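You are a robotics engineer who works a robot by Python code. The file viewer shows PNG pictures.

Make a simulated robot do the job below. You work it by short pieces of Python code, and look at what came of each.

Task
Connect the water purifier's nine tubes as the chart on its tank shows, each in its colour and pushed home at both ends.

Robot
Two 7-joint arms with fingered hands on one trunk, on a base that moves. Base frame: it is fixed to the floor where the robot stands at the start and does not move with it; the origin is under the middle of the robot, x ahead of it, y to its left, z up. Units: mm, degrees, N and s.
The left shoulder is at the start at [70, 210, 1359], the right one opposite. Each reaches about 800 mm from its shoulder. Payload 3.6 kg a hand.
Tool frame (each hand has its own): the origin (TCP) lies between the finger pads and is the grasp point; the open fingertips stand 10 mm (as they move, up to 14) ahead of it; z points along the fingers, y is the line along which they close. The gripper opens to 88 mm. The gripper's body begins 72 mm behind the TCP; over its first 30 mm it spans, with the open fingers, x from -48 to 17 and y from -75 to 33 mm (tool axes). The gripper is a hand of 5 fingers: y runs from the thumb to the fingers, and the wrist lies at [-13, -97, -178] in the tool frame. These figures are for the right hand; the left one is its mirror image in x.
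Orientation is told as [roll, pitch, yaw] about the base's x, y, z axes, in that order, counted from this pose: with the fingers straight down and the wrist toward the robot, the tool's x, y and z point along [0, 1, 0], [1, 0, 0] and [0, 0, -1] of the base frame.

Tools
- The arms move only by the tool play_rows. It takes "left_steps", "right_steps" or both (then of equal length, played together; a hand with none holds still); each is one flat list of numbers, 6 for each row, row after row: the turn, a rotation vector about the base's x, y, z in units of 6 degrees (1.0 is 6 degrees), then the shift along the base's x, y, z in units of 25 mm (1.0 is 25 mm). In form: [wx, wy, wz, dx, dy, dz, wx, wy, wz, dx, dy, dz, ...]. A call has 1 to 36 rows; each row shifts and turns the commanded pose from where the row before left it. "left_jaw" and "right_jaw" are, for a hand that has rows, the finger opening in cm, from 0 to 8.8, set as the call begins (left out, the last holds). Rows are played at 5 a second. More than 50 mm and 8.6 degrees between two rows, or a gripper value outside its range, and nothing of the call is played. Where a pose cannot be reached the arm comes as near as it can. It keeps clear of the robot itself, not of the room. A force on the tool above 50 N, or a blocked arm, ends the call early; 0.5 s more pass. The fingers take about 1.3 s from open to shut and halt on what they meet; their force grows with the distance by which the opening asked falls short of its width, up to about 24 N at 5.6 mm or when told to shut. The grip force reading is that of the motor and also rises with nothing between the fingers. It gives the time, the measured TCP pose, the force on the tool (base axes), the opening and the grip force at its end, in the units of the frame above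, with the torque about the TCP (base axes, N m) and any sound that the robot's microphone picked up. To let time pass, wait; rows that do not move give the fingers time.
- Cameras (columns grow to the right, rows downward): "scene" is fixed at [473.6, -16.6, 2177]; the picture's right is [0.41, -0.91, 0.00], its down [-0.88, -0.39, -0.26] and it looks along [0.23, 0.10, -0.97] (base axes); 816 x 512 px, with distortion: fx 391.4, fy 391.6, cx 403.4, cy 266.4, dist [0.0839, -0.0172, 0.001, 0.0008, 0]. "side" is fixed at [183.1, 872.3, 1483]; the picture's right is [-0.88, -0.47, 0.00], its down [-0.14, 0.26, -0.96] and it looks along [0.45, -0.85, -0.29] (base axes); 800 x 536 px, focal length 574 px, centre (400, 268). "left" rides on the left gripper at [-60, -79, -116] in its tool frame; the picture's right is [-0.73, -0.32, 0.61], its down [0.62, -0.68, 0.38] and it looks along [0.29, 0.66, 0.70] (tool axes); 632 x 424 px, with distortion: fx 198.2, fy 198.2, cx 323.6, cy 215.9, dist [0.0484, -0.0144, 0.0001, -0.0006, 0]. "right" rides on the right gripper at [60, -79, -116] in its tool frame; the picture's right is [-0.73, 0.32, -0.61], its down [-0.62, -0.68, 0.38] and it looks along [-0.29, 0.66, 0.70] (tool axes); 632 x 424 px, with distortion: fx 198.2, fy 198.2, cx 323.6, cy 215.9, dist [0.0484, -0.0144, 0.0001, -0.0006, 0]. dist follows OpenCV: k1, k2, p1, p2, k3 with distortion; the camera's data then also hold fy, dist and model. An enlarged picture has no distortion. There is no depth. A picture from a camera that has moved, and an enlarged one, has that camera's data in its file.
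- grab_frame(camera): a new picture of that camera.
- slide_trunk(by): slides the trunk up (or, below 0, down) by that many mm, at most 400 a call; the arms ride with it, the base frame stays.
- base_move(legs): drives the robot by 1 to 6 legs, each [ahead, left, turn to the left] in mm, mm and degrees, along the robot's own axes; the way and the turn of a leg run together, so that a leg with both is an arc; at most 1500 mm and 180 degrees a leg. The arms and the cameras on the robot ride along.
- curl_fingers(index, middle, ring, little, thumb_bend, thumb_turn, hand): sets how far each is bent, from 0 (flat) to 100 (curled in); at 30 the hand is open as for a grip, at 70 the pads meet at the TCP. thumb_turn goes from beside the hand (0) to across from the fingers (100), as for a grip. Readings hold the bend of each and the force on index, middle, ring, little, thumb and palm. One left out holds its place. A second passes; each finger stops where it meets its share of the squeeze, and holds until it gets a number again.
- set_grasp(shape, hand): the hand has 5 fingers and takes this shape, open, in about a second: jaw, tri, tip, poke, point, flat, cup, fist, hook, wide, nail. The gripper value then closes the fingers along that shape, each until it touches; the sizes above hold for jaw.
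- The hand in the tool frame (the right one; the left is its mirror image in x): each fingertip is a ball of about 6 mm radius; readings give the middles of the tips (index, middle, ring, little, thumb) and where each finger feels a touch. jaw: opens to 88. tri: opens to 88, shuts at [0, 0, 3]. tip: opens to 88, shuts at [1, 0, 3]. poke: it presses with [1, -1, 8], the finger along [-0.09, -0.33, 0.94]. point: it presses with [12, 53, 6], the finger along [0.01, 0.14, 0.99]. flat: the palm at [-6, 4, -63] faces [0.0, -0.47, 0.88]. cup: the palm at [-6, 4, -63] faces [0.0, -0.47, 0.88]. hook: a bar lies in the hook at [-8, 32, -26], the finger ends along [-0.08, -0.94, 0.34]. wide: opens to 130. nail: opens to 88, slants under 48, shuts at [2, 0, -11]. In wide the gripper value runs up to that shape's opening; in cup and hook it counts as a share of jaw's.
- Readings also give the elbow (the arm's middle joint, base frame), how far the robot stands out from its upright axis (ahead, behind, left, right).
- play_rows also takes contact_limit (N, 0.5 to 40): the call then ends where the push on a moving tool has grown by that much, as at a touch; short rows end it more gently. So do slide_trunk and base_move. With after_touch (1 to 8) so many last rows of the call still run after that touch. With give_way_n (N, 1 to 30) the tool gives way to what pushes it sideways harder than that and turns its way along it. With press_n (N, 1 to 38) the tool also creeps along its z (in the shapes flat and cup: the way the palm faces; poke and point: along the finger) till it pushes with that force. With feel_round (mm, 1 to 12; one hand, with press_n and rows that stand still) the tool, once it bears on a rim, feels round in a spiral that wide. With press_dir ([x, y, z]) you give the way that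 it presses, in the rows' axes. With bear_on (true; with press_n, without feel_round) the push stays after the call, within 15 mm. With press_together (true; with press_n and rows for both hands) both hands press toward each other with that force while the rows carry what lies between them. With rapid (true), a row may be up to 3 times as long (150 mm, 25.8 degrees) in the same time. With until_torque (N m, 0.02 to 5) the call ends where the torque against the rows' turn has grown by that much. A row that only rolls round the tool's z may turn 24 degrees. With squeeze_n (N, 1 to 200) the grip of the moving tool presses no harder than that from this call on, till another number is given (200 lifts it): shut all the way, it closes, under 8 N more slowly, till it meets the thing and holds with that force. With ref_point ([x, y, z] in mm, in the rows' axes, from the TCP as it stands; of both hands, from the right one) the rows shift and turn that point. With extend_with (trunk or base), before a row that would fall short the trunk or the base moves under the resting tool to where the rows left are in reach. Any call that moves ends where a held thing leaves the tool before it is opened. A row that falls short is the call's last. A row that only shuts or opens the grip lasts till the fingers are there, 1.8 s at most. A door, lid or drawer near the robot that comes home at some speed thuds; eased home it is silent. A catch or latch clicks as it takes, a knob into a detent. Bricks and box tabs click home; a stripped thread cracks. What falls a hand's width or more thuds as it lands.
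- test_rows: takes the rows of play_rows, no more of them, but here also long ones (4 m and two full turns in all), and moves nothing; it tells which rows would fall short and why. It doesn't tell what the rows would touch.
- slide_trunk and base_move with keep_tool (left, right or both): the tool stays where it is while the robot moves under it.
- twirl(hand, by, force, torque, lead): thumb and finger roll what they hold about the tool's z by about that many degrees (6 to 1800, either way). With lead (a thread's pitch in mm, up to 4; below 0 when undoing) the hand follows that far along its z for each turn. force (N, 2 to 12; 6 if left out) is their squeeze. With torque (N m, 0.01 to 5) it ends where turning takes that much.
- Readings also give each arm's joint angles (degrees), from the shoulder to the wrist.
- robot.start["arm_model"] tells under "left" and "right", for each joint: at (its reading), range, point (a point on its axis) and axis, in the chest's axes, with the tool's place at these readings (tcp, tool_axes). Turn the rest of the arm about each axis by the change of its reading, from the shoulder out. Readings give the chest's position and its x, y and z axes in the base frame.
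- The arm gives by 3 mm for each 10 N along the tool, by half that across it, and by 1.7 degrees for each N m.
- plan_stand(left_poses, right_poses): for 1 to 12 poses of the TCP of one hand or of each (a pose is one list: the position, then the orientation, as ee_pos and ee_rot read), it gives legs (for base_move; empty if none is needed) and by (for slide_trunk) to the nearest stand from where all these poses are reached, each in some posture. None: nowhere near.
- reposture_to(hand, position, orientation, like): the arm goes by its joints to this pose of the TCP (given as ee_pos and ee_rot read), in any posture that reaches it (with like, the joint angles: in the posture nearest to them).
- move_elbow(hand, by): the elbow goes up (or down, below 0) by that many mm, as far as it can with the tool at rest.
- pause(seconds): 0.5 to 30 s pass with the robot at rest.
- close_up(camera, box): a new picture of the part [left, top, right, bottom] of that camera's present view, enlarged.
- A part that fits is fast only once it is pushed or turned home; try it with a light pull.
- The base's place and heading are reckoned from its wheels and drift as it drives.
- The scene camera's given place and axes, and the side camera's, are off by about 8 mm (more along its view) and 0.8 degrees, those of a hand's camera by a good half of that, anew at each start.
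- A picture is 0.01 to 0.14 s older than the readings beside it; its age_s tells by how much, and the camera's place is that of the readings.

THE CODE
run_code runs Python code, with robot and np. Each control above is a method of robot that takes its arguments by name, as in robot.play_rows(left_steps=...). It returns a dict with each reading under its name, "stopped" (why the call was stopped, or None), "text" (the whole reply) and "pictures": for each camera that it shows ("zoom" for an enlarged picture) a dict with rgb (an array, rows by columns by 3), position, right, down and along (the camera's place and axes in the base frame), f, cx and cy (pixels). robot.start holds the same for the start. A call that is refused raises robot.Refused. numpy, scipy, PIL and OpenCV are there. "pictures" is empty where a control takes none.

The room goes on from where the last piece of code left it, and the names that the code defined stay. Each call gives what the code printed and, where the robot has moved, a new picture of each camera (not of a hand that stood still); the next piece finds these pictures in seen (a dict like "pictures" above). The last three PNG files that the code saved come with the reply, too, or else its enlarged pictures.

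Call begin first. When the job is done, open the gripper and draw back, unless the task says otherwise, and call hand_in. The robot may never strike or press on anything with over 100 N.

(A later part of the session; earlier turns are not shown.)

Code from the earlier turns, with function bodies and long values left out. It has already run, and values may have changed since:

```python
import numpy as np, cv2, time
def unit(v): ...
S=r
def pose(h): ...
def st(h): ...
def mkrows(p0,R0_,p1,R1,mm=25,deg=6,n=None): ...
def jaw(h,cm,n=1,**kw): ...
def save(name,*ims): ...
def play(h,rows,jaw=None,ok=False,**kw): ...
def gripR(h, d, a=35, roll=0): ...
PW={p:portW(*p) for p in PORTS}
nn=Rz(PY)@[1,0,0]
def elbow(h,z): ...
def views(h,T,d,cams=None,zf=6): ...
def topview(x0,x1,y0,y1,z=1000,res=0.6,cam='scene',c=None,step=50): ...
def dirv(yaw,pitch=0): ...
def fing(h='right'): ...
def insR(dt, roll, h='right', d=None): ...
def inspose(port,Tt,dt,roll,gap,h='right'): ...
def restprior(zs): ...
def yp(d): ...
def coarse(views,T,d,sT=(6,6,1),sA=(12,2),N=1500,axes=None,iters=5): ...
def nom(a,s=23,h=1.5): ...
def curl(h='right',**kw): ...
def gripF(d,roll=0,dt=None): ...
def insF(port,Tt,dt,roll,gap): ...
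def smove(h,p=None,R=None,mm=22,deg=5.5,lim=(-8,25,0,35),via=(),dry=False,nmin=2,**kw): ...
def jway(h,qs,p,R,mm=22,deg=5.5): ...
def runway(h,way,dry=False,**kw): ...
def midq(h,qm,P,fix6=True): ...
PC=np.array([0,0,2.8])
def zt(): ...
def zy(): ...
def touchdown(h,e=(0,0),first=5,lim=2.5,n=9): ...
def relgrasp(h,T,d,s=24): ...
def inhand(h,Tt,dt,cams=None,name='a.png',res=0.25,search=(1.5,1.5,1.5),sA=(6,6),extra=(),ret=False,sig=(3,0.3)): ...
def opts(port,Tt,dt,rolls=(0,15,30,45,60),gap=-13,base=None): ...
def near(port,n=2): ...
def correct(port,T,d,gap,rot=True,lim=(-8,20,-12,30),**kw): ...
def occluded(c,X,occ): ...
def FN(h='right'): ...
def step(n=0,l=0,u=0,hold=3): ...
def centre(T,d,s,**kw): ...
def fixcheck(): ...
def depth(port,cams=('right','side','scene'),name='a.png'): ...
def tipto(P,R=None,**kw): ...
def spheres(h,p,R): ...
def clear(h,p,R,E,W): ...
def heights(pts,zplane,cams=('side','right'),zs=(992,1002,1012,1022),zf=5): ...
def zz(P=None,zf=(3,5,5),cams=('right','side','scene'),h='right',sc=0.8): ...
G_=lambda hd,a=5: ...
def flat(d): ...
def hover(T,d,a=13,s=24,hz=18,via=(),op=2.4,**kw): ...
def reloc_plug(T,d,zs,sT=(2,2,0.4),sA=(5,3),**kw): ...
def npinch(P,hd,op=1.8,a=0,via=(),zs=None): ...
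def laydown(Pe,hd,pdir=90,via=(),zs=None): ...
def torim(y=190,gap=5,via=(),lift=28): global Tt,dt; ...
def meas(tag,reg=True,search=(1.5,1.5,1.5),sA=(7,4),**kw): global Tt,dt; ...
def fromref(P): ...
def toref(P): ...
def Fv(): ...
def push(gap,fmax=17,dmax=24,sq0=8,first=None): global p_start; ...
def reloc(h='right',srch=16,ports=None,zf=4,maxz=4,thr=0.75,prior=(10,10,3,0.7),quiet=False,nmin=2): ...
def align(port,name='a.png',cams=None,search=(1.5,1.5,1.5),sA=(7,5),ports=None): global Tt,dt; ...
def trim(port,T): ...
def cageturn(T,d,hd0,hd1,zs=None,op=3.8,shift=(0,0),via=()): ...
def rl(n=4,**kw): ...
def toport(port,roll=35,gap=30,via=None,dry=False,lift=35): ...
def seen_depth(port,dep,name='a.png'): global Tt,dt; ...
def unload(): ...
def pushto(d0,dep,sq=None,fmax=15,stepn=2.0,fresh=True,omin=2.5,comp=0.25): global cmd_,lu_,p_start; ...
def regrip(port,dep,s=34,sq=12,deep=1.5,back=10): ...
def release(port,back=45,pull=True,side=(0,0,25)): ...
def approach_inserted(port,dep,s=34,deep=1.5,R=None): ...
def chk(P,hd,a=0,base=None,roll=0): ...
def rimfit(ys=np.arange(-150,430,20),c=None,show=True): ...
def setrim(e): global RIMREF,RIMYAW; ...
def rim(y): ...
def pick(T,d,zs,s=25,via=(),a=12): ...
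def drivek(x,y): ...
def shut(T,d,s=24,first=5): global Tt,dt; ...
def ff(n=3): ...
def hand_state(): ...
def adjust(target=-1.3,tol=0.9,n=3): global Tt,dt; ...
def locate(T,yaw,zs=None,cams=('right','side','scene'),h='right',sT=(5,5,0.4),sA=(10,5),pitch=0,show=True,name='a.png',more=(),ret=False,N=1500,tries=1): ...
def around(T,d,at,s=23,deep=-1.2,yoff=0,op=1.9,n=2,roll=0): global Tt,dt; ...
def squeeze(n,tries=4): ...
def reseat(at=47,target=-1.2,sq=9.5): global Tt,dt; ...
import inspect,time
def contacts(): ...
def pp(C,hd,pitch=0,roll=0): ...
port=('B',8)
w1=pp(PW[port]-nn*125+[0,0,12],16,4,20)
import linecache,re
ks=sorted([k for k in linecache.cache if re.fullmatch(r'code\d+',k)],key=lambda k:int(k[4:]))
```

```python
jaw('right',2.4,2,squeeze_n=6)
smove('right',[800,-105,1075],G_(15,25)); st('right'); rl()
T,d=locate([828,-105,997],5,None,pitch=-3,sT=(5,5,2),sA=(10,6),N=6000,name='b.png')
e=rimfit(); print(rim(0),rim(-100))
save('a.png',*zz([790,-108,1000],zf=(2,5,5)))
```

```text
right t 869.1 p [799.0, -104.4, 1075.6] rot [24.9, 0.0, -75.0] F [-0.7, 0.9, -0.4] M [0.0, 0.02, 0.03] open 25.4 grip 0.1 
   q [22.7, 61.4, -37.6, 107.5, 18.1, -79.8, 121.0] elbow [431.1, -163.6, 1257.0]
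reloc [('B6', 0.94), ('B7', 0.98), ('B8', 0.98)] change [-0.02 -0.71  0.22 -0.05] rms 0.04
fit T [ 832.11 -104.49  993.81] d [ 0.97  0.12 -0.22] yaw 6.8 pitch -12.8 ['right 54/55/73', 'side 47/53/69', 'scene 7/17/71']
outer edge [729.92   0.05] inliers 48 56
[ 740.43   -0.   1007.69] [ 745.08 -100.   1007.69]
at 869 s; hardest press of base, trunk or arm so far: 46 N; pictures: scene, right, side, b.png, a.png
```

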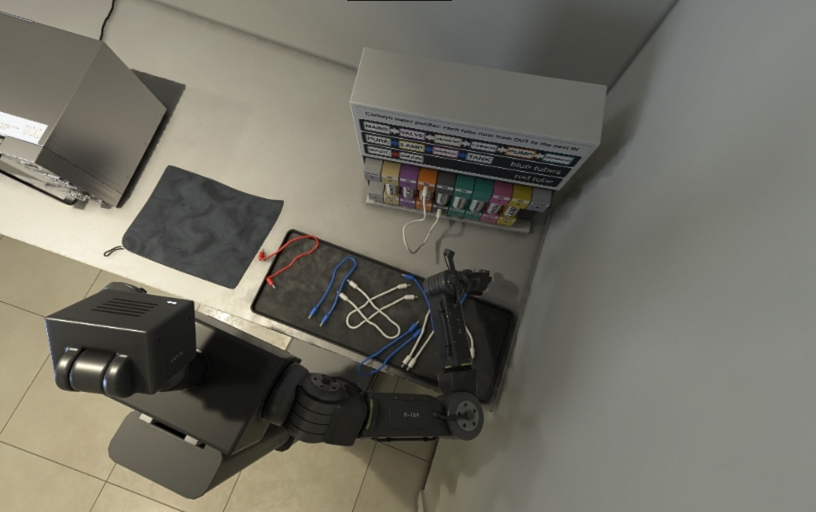

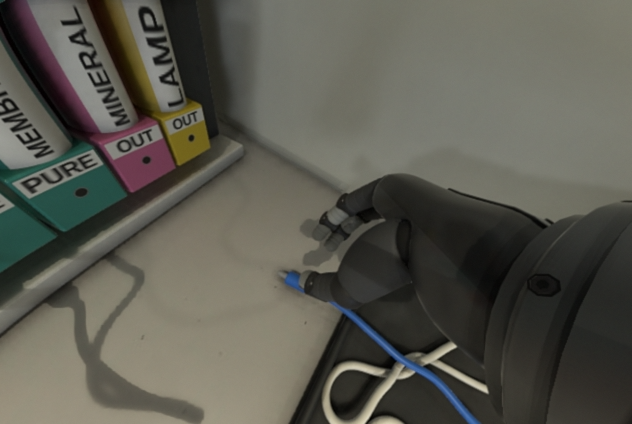

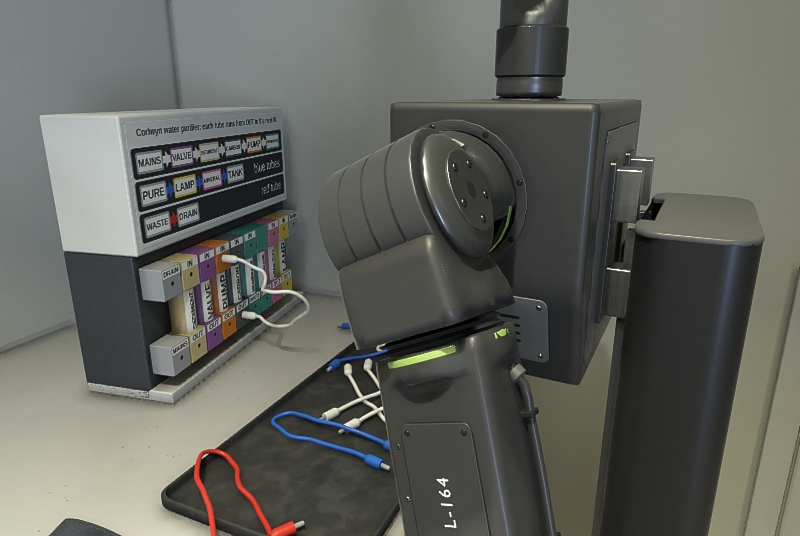

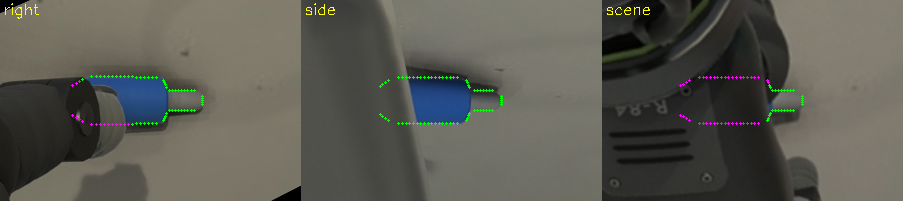

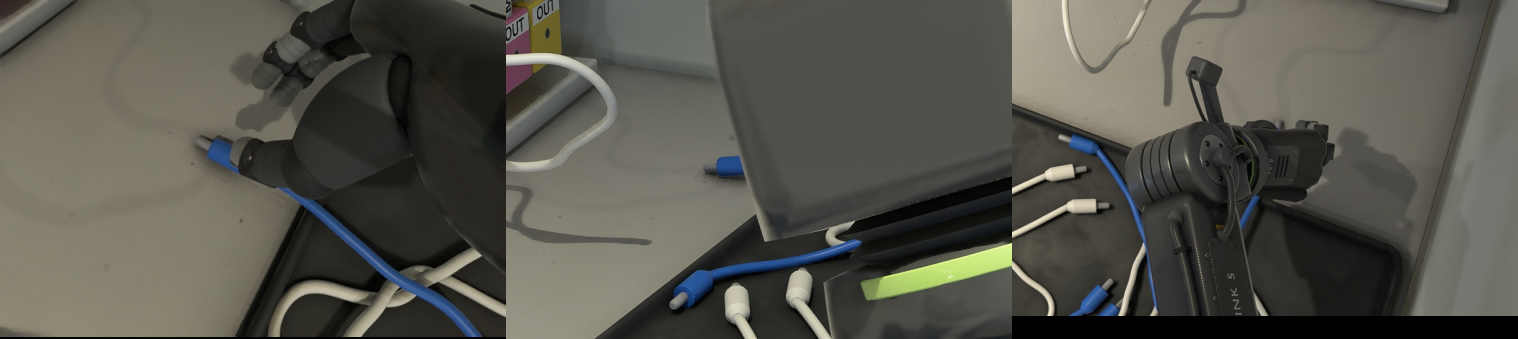

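```python
elbow('right',1345); st('right')
def aim(T,d,a,s=23.5,deep=-1.0,roll=0):
    R=gripR('right',d,a,roll); uo=unit(R[:,2]-d*(R[:,2]@d)); return T-d*s+uo*deep-R@PC,R
pg,Rg=aim(T,d,36)
smove('right',pg+[0,0,16],Rg,jaw=2.4); rl(); T,d=reloc_plug(T,d,None,sT=(1.5,1.5,1.2),sA=(4,4),name='b.png'); st('right')
pg,Rg=aim(T,d,36); print(pg-pose('right')[0],zt())
```

```text
right t 870.7 p [799.1, -104.4, 1075.8] rot [25.2, 0.0, -75.1] F [-0.2, 0.1, -0.3] M [-0.02, -0.02, 0.02] open 25.4 grip 0.2 
   q [67.1, 70.1, -93.9, 107.6, 27.5, -71.8, 140.5] elbow [464.5, -182.9, 1345.7]
reloc [('B7', 0.97), ('B8', 0.97)] change [ 0.84  0.39 -0.46 -0.  ] rms 0.03
fit T [ 832.95 -104.36  993.2 ] d [ 0.96  0.1  -0.24] yaw 6.2 pitch -13.8 ['right 49/49/75', 'side 33/38/69', 'scene 16/21/69']
right t 872.2 p [809.1, -107.7, 1017.5] rot [23.2, 0.0, -82.8] F [0.6, -0.3, 0.2] M [0.01, 0.02, 0.02] open 25.4 grip 0.1 
   q [63.5, 61.0, -96.2, 95.7, 27.6, -73.0, 147.7] elbow [501.5, -158.8, 1315.9]
[  0.35   0.77 -15.12] 989.1376953563555
at 872 s; hardest press of base, trunk or arm so far: 46 N; pictures: scene, right, side, b.png
```

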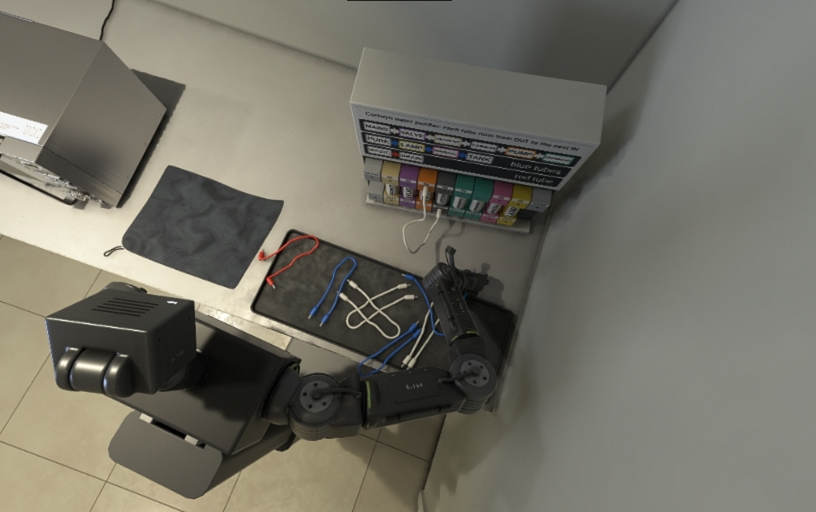

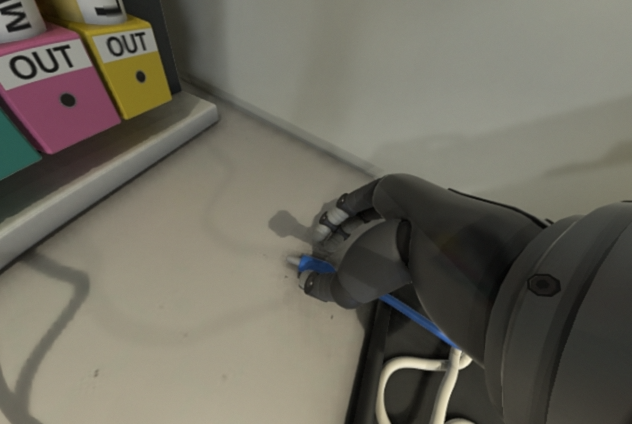

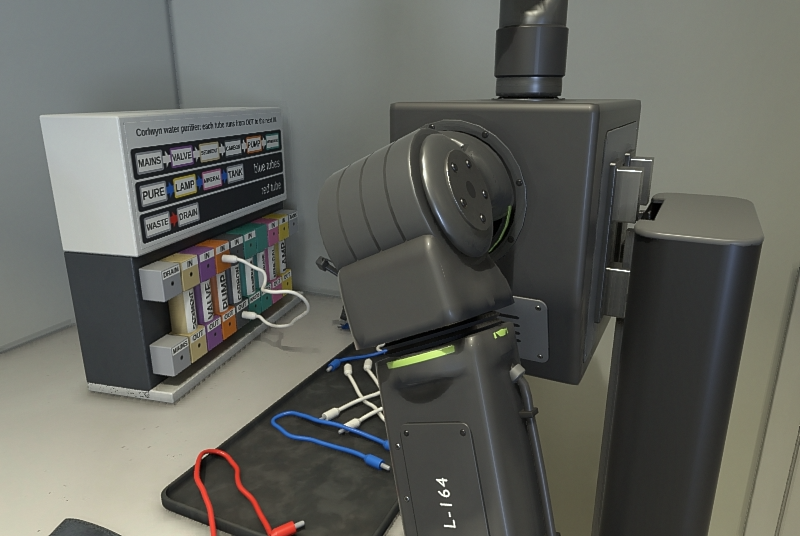

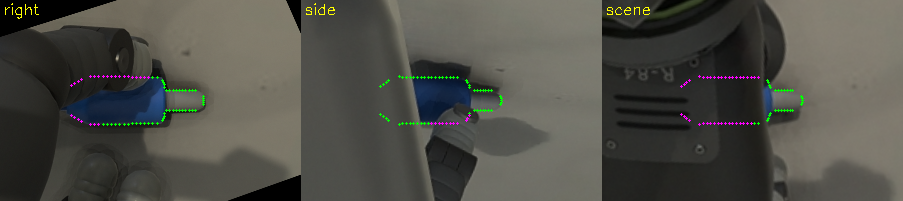

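```python
e=pg-pose('right')[0]
r=play('right',mkrows(*pose('right'),pg+[0,0,4],Rg,n=3)+[[0,0,0,0,0,-1/25]]*4+[[0]*6],contact_limit=2.5,ok=True)
jaw('right',1.9,3); p,R=pose('right'); print(pg-p,S['right_wrist_force']); fing()
T,d=reloc_plug(T,d,None,sT=(1,1,1),sA=(3,3),name='b.png'); Tt=R.T@(T-p); dt=R.T@d; print(np.round(hand_state(),1)); contacts()
print([round((p+R@np.array(S['right_fingertips'][i]))[2]-zt(),1) for i in (0,1,4)])
```

```text
>> stopped in row 8 (right hand): the force on the tool changed by as much as was asked; the commanded pose now lies on the row's line, as far along as the tool got
[-0.35 -1.73 -0.42] [0.2, 0.5, 0.7]
  tips [[8.0, 15.9, 4.1], [-7.5, 15.8, 3.5], [-0.3, -17.0, 3.0]] touch [[-11.1, 13.6, 10.7]] f [0.0, 1.3, 0.0, 0.0, 0.0, 0.0] open 18.8 grip 0.2 t 875.8
fit T [ 833.03 -104.62  993.56] d [ 0.97  0.11 -0.21] yaw 6.4 pitch -12.3 ['right 54/61/75', 'side 15/18/69', 'scene 23/24/71']
[23.  -1.5 34.5]
  tips: I s15.7 y13.9 up5.3 r14.9 ang21 | M s28.8 y13.8 up-3.0 r14.1 ang-12 | R s68.7 y-7.8 up31.2 r32.2 ang76 | L s78.8 y-8.7 up30.3 r31.5 ang74 | T s23.1 y-19.0 up1.5 r19.0 ang4
  touch: s27.7 y11.6 up-11.0 ang-43
[np.float64(12.9), np.float64(7.6), np.float64(10.7)]
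at 876 s; hardest press of base, trunk or arm so far: 46 N; pictures: scene, right, side, b.png
```

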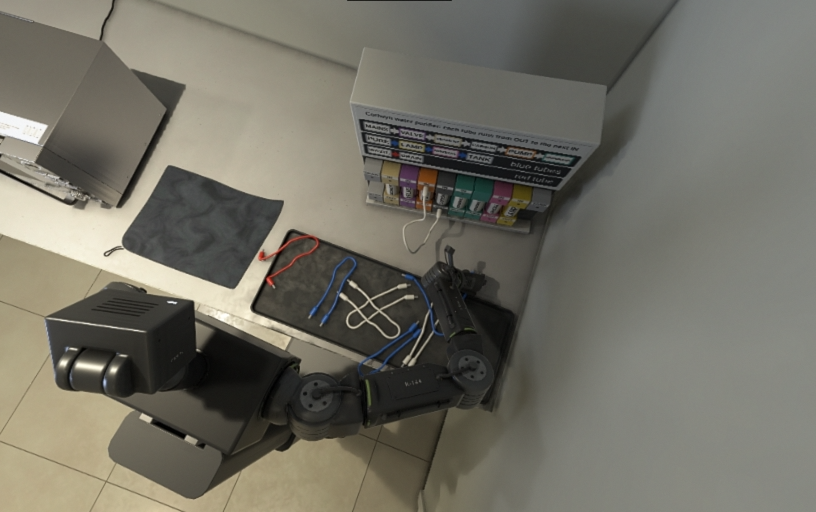

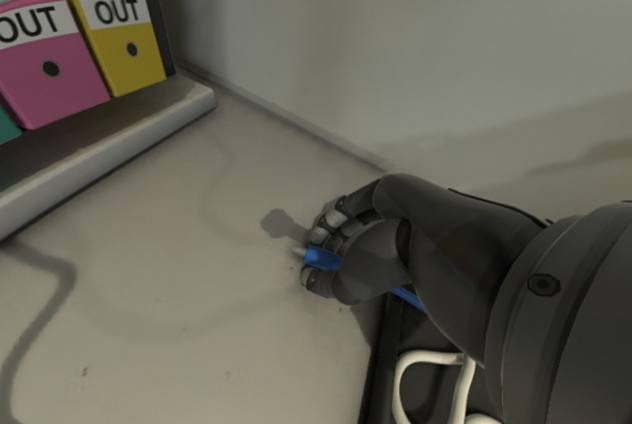

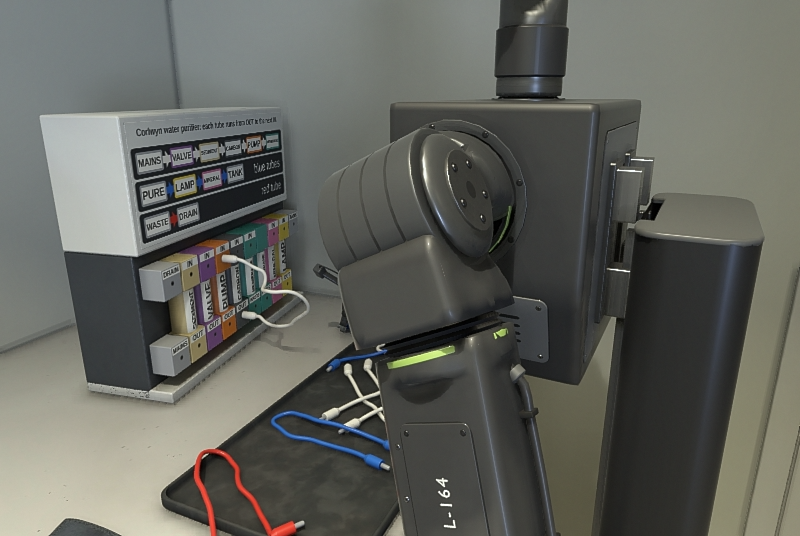

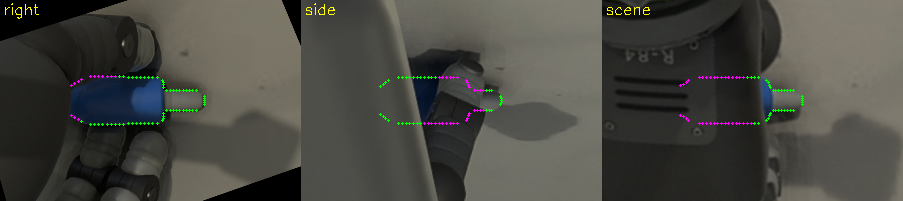

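```python
play('right',[[0]*6]*4,0,squeeze_n=6,press_n=3,press_dir=[0,0,-1]); fing()
p,R=pose('right'); Tt=R.T@(T-p); dt=R.T@d
im=meas('shut',reg=False,search=(1.5,1.5,1.5),sA=(6,4)); print(np.round(hand_state(),1)); contacts(); save('a.png',im)
```

```text
tips [[7.8, 8.5, 2.9], [-8.3, 9.9, 2.5], [-0.1, -12.0, 1.7]] touch [[7.2, 4.6, 4.9], [-8.9, 6.4, 4.8], [-0.6, -7.4, 2.9]] f [3.3, 4.6, 0.0, 0.1, 5.7, 0.0] open 10.4 grip 5.8 t 878.2
shut t 878.2 grip 5.8 [3.3, 4.6, 0.0, 0.1, 5.7, 0.0]
fit T [ 832.6  -102.76  993.37] d [ 0.97  0.12 -0.22] yaw 7.4 pitch -12.5 ['right 34/40/75', 'side 26/27/71', 'scene 23/23/71']
  in hand: tip [17.97 -0.08 17.2 ] a 34.7 skew -1.2 s 23.0 y 0.4 deep -1.6
[23.  -1.8 34.7]
  tips: I s16.7 y8.2 up6.0 r10.2 ang36 | M s30.2 y9.4 up-2.9 r9.8 ang-17 | R s72.6 y-6.0 up36.0 r36.5 ang81 | L s82.2 y-7.7 up34.8 r35.7 ang77 | T s23.4 y-12.4 up2.5 r12.7 ang11
  touch: s16.0 y4.3 up4.0 ang42 | s29.3 y5.9 up-5.1 ang-41 | s23.3 y-7.8 up1.2 ang9
at 878 s; hardest press of base, trunk or arm so far: 46 N; pictures: scene, right, side, a.png
```

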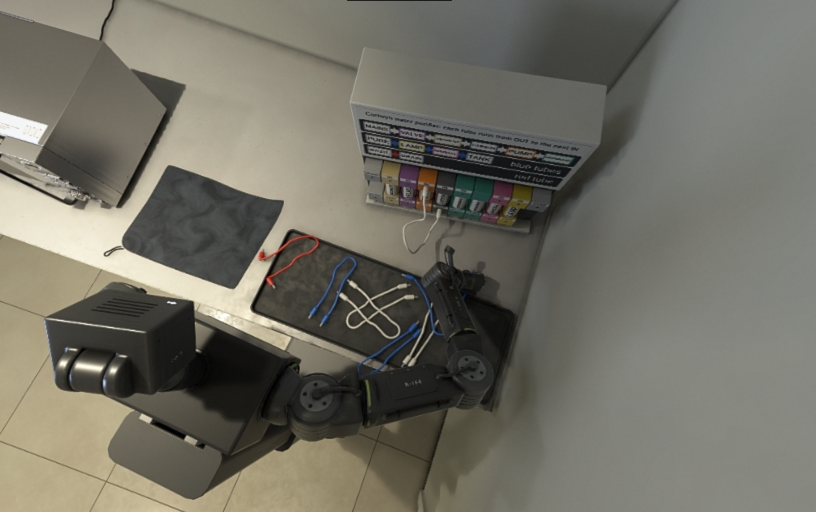

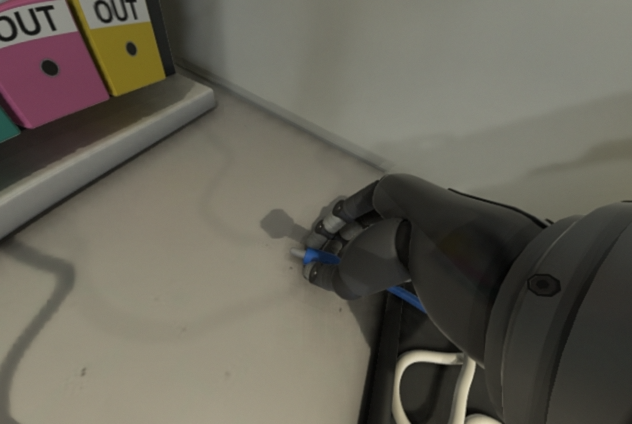

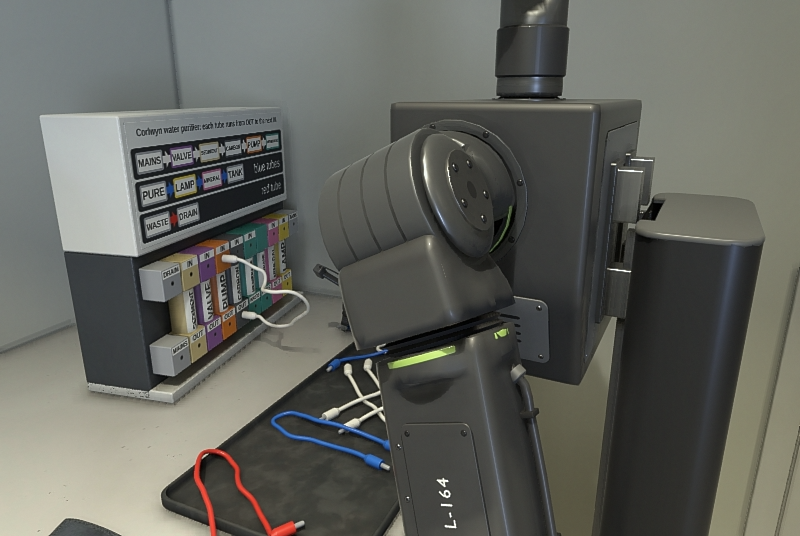

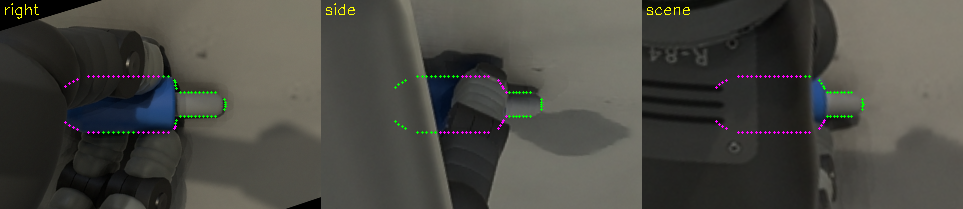

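```python
play('right',[[0,0,0,0,0,4/25]]*3+[[0]*6]); fing()
im=meas('lift',search=(1.5,1.5,1.5),sA=(6,4)); print(np.round(hand_state(),1)); contacts(); save('a.png',im)
p1,R1=inspose(('B',8),Tt,dt,15,-5.5); print(clear('right',p1,R1,np.array(S['right_elbow']),p1+R1@[-13,-97,-178.]))
opts(('B',8),Tt,dt,rolls=(0,10,20,30),gap=-5)
```

```text
tips [[7.4, 8.9, 2.7], [-8.3, 11.2, 2.7], [-1.8, -12.1, 3.1]] touch [[5.3, 5.5, 5.2], [-6.8, 6.8, 1.3], [-0.7, -7.1, 4.1]] f [2.0, 1.8, 0.1, 0.0, 3.7, 0.1] open 8.5 grip 4.4 t 879.2
reloc [('B7', 0.97), ('B8', 0.96)] change [-1.34 -1.3  -1.87 -0.01] rms 0.03
lift t 879.2 grip 4.4 [2.0, 1.8, 0.1, 0.0, 3.7, 0.1]
fit T [ 830.8  -103.69 1001.72] d [ 0.97  0.12 -0.21] yaw 6.8 pitch -12.1 ['right 34/34/75', 'side 14/14/71', 'scene 19/21/71']
  in hand: tip [14.81  1.18 17.97] a 34.2 skew -0.6 s 20.8 y 1.4 deep -4.2
[20.8 -3.9 34.2]
  tips: I s14.8 y7.6 up8.5 r11.4 ang48 | M s27.8 y9.7 up-0.3 r9.7 ang-2 | R s70.0 y-5.5 up39.7 r40.0 ang82 | L s79.9 y-6.8 up36.7 r37.3 ang79 | T s22.0 y-13.5 up3.0 r13.8 ang12
  touch: s15.1 y4.2 up5.2 ang51 | s27.3 y5.3 up1.7 ang17 | s20.5 y-8.5 up2.8 ang18
[ 60.55 136.39   2.29  72.25]
0 [([75, 43, -103, 57, 37, -48, 137], [578, -98, 1328], 33), ([82, 41, -118, 57, -137, 44, -37], [589, -92, 1349], 27)]
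10 [([77, 44, -105, 52, 55, -41, 127], [580, -100, 1338], 40), ([77, 44, -105, 52, -125, 41, -53], [580, -100, 1338], 39)]
20 [([77, 43, -104, 45, 76, -39, 111], [583, -96, 1337], 42), ([77, 43, -104, 45, -104, 39, -69], [583, -96, 1337], 42)]
30 [([76, 8, 101, 32, -71, -50, 45], [636, 18, 1319], 30), ([76, 8, 101, 32, 109, 50, -135], [636, 18, 1319], 30)]
at 879 s; hardest press of base, trunk or arm so far: 46 N; pictures: scene, right, side, a.png
```

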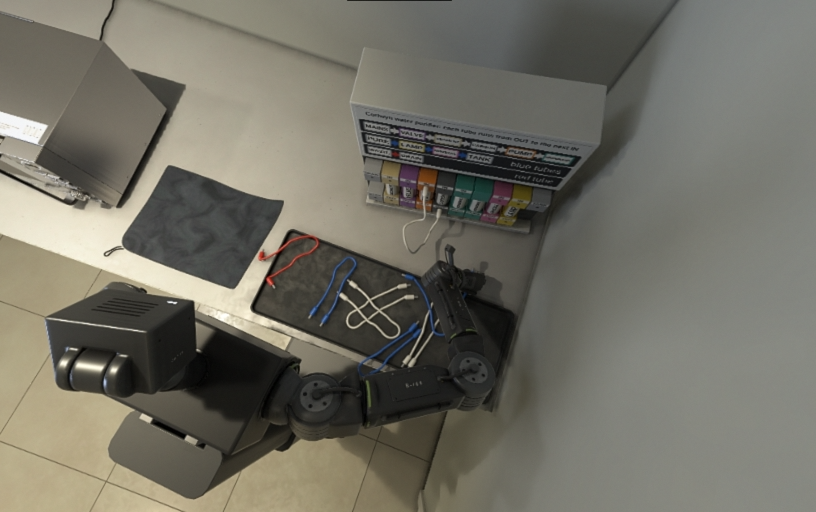

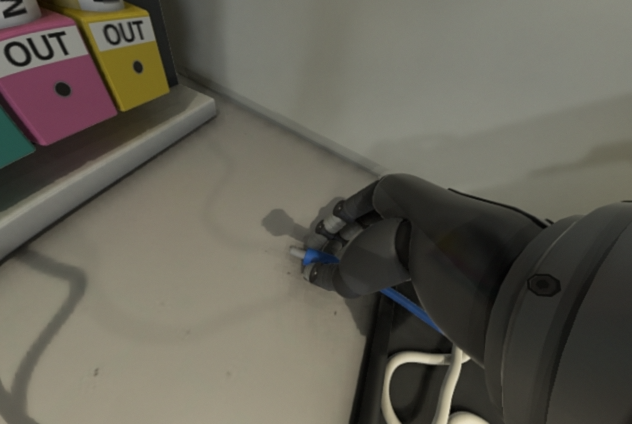

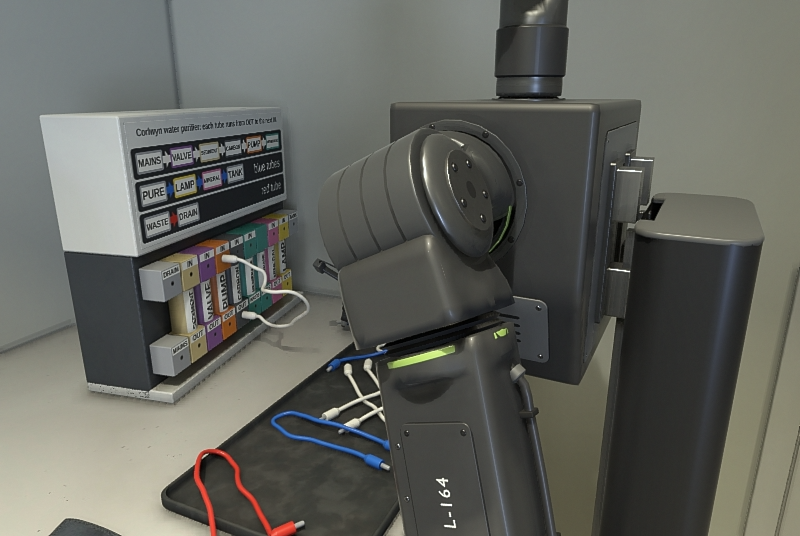

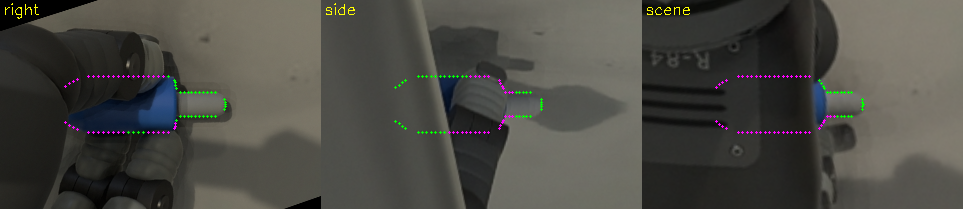

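```python
p,R=pose('right'); T=p+R@Tt; d=R@dt
Tn=T-flat(d)*25; Tn[2]=zt()+3.6; dn=dirv(yp(d)[0],-16.5); Rn=insR(dt,0,d=dn); pn=Tn-Rn@Tt
smove('right',pn,Rn,via=[(pn+[3,0,4],Rn)],mm=12); fing()
jaw('right',2.1,3); smove('right',pose('right')[0]+[0,0,14]); rl()
T,d=locate(Tn,yp(d)[0],None,pitch=-16,sT=(3,3,2),sA=(8,6),N=5000,name='b.png')
save('a.png',*zz(T-d*35,zf=(2.5,6,6)))
```

```text
tips [[7.4, 8.9, 2.7], [-8.3, 11.2, 2.7], [-1.8, -12.1, 3.1]] touch [[6.4, 5.2, 5.4], [-6.7, 5.9, 2.4], [-0.9, -6.9, 2.7]] f [1.8, 1.8, 0.1, 0.0, 3.8, 0.0] open 8.4 grip 4.1 t 880.7
reloc [('B7', 0.97), ('B8', 0.97)] change [ 1.66 -0.86  1.86  0.  ] rms 0.01
fit T [ 813.12 -112.75  997.39] d [ 0.98 -0.   -0.21] yaw -0.1 pitch -12.3 ['right 62/64/75', 'side 18/19/69', 'scene 12/13/71']
at 883 s; hardest press of base, trunk or arm so far: 46 N; pictures: scene, right, side, b.png, a.png
```

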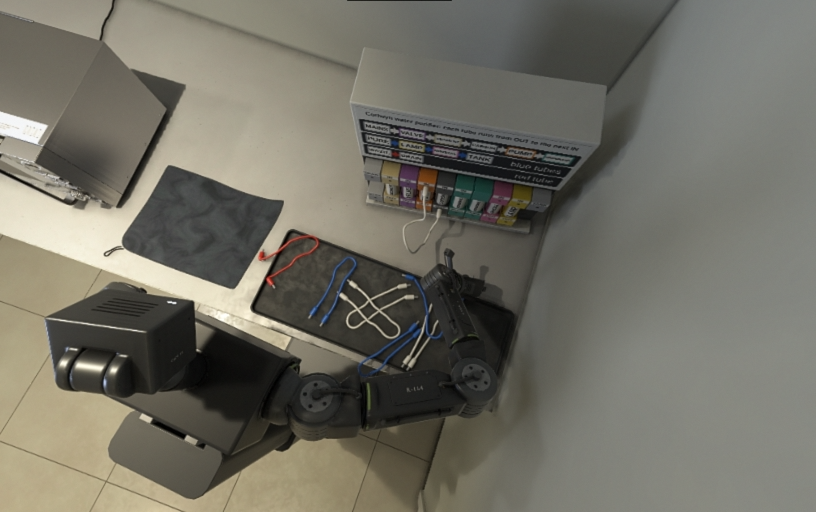

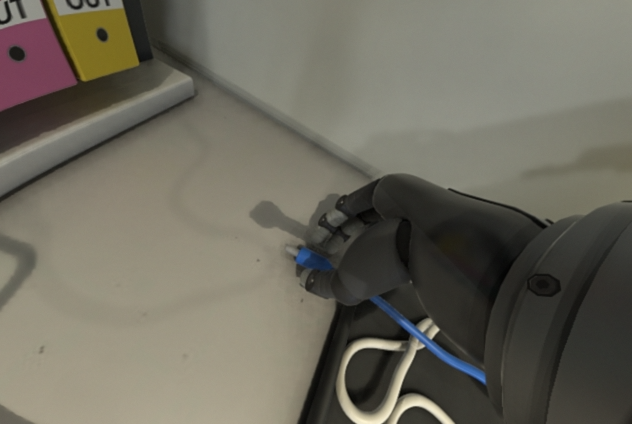

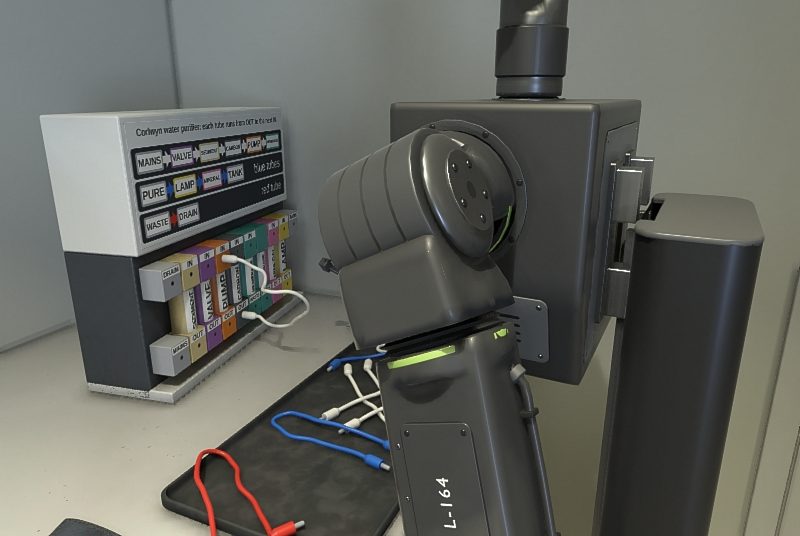

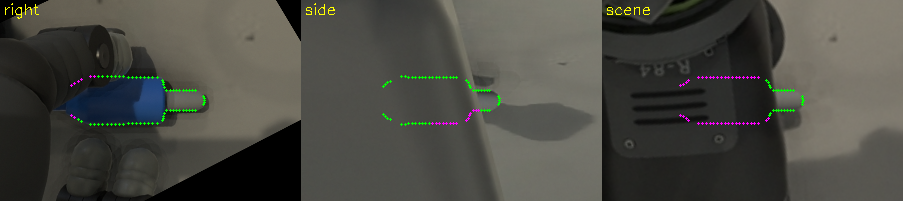

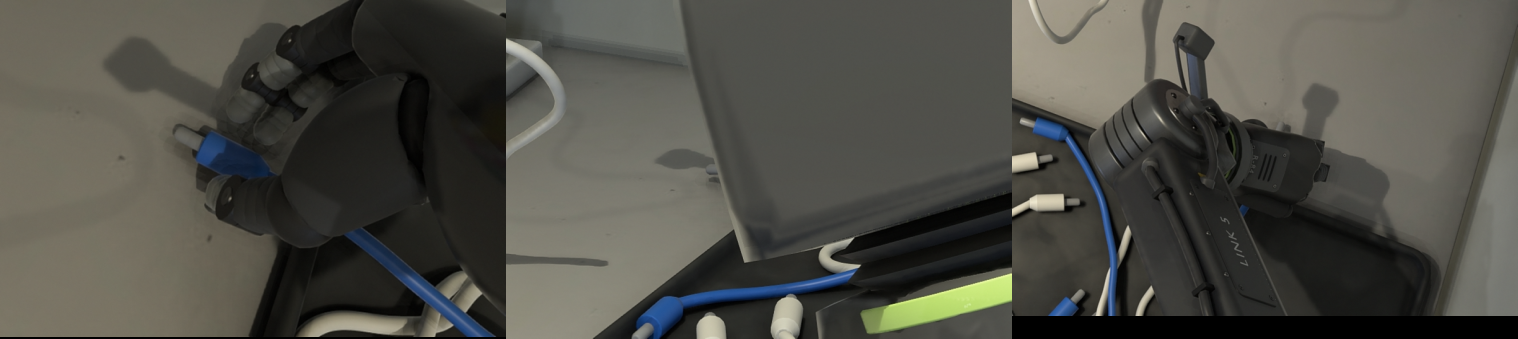

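```python
v0=views('right',T,d,('right',))
pg,Rg=aim(T,d,42,deep=-0.5)
smove('right',pg+[0,0,12],Rg,jaw=2.2); e=pg-pose('right')[0]
r=play('right',[[0,0,0,*((e+[0,0,3])/2/25)]]*2+[[0,0,0,0,0,-1.5/25]]*2+[[0]*6]*2,contact_limit=2.5,ok=True)
p,R=pose('right'); print(pg-p,S['right_wrist_force']); fing(); st('right'); rl()
Ta,da=reloc_plug(T,d,None,sT=(1,1,1),sA=(3,3),name='b.png')
T,d=reloc_plug(T,d,None,sT=(1,1,1),sA=(3,3),name='a.png',more=v0); Tt=R.T@(T-p); dt=R.T@d; print(np.round(hand_state(),1)); contacts()
print([round((p+R@np.array(S['right_fingertips'][i]))[2]-zt(),1) for i in (0,1,4)])
```

```text
[-0.03 -0.73 -0.89] [0.5, 0.3, -0.1]
  tips [[7.0, 16.7, 2.5], [-7.0, 17.4, 2.9], [0.4, -17.9, 2.7]] touch [] f [0.0, 0.0, 0.0, 0.0, 0.1, 0.1] open 20.5 grip 0.1 t 886.2
right t 886.2 p [788.9, -112.0, 1006.2] rot [29.8, -0.3, -89.9] F [0.5, 0.3, -0.1] M [-0.03, -0.01, 0.02] open 20.5 grip 0.1 
   q [58.5, 62.0, -95.6, 98.9, 20.6, -76.2, 161.8] elbow [491.5, -163.0, 1307.9]
reloc [('B8', 0.97)] change [ 0.19  0.46 -0.07  0.  ] rms 0.00
fit T [ 814.05 -112.57  995.23] d [ 0.98  0.01 -0.2 ] yaw 0.5 pitch -11.7 ['right 45/49/73', 'side 0/0/69', 'scene 51/52/71']
fit T [ 813.05 -112.58  997.61] d [ 0.98 -0.   -0.22] yaw -0.1 pitch -12.7 ['right 62/63/75', 'right 14/32/73', 'side 8/8/69', 'scene 47/51/71']
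[23.6 -1.1 42.5]
  tips: I s18.5 y16.2 up6.0 r17.2 ang20 | M s28.6 y16.9 up-3.8 r17.3 ang-13 | R s72.2 y-6.4 up22.6 r23.5 ang74 | L s83.4 y-7.1 up20.9 r22.1 ang71 | T s23.4 y-18.4 up1.4 r18.5 ang4
  touch: 
[np.float64(18.5), np.float64(11.2), np.float64(14.9)]
at 886 s; hardest press of base, trunk or arm so far: 46 N; pictures: scene, right, side, b.png, a.png
```

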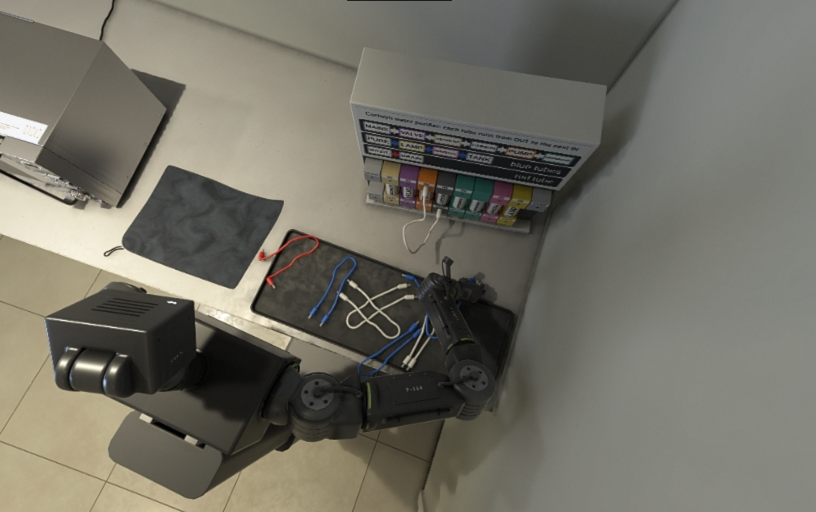

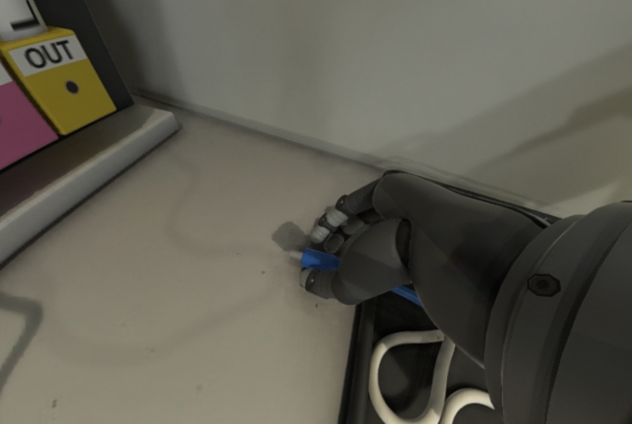

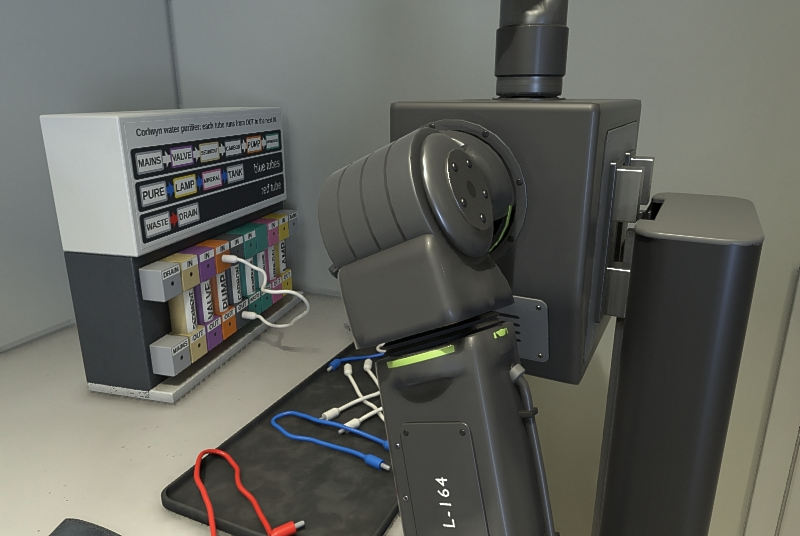

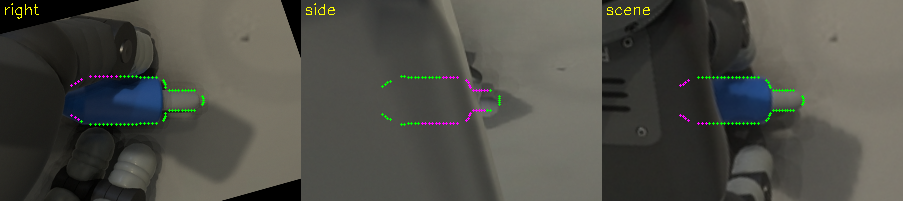

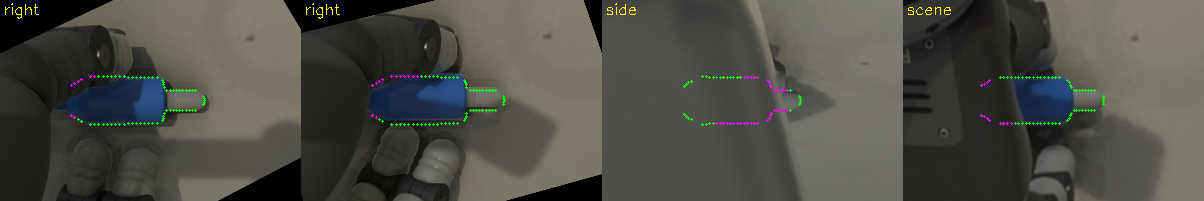

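```python
play('right',[[0,0,0,0,-0.5/25,-1.0/25]]+[[0]*6])
play('right',[[0]*6]*5,0.85,squeeze_n=200); fing()
p,R=pose('right'); Tt=R.T@(T-p); dt=R.T@d
im=meas('shut',reg=False,search=(1.5,1.5,1.5),sA=(6,4)); print(np.round(hand_state(),1)); contacts(); save('a.png',im)
```

```text
tips [[7.0, 11.6, 2.5], [-6.8, 11.1, 2.5], [0.0, -11.3, 2.6]] touch [[6.5, 7.2, 4.6], [-4.5, 6.9, 0.5], [-0.5, -5.5, 1.9]] f [1.3, 0.7, 0.0, 0.0, 1.8, 0.0] open 10.1 grip 4.5 t 888.8
shut t 888.8 grip 4.5 [1.3, 0.7, 0.0, 0.0, 1.8, 0.0]
fit T [ 812.88 -114.89  996.69] d [ 0.98  0.04 -0.21] yaw 2.4 pitch -12.1 ['right 30/32/73', 'side 5/7/69', 'scene 35/36/71']
  in hand: tip [16.38  2.58 18.64] a 41.9 skew -2.3 s 22.6 y 3.5 deep -0.8
[22.6 -0.9 41.9]
  tips: I s18.1 y8.3 up5.7 r10.1 ang35 | M s28.3 y7.4 up-3.5 r8.2 ang-25 | R s73.9 y-11.6 up26.5 r28.9 ang66 | L s84.3 y-12.5 up23.9 r26.9 ang62 | T s22.3 y-14.8 up1.0 r14.8 ang4
  touch: s16.9 y3.9 up3.8 ang44 | s27.8 y3.2 up-0.5 ang-8 | s23.4 y-9.0 up1.2 ang7
at 889 s; hardest press of base, trunk or arm so far: 46 N; pictures: scene, right, side, a.png
```

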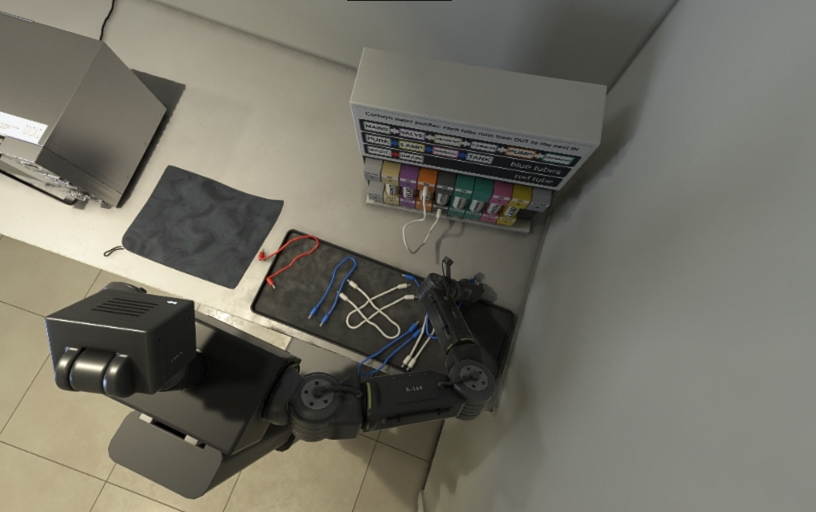

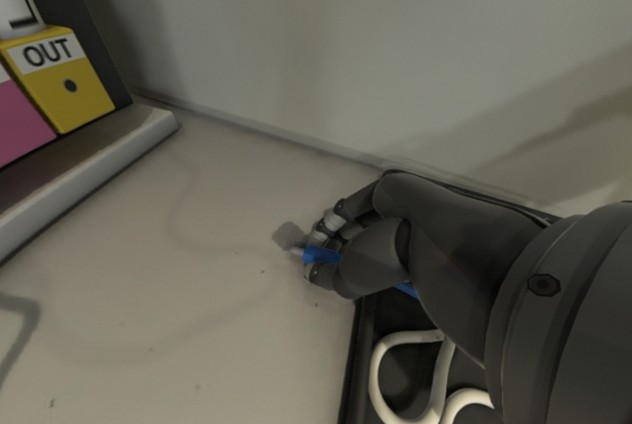

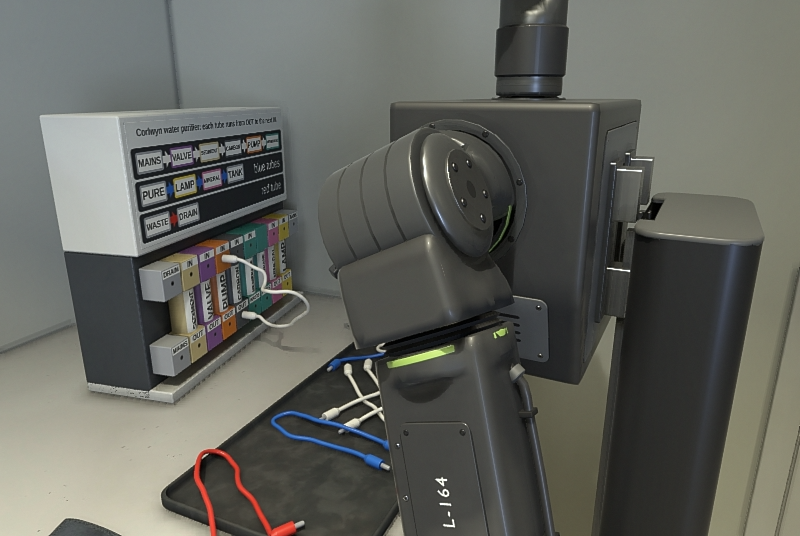

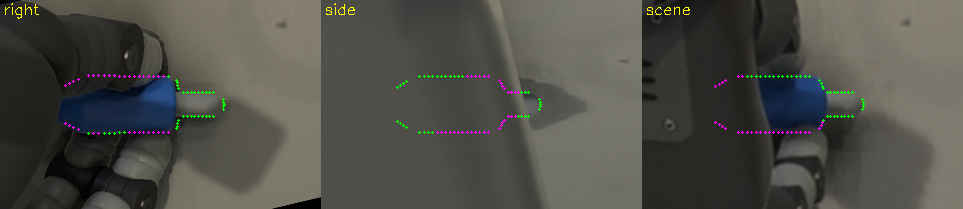

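```python
def cang(n=4,h='right'):
    u_=unit([dt[2],0,-dt[0]]); A=[]
    for k in range(n):
        if k: play(h,[[0]*6])
        ft=np.array(S[h+'_fingertips'])[[0,1,4]]; tc=[np.array(t) for t in S.get(h+'_touch',[]) if t]; row=[np.nan]*3
        for t in tc:
            i=np.linalg.norm(ft-t,axis=1).argmin(); e=t-ft[i]; row[i]=np.degrees(np.arctan2(-e@u_,abs(e[1])))
        A.append(row)
    A=np.nanmean(A,0); print('  contact angles I %.0f M %.0f T %.0f'%tuple(A),ff(),'y',ft[:,1]); return A
cang(3)
play('right',[[0]*6]*4,0.5,squeeze_n=9); fing(); cang(4)
```

```text
contact angles I 27 M -38 T -3 I 2.6 M 1.5 T 3.9 o 8.2 y [ 10.6  10.8 -10.6]
  tips [[6.9, 9.1, 2.9], [-7.2, 10.8, 2.3], [0.0, -9.3, 3.2]] touch [[5.4, 6.7, 3.4], [-6.3, 7.4, 1.3], [-0.3, -6.1, 2.4]] f [5.5, 3.9, 0.0, 0.0, 8.7, 0.0] open 7.4 grip 9.0 t 891.5
  contact angles I 25 M -24 T -14 I 5.4 M 3.8 T 8.6 o 7.4 y [ 9.1 10.8 -9.3]
at 892 s; hardest press of base, trunk or arm so far: 46 N; pictures: scene, side
```

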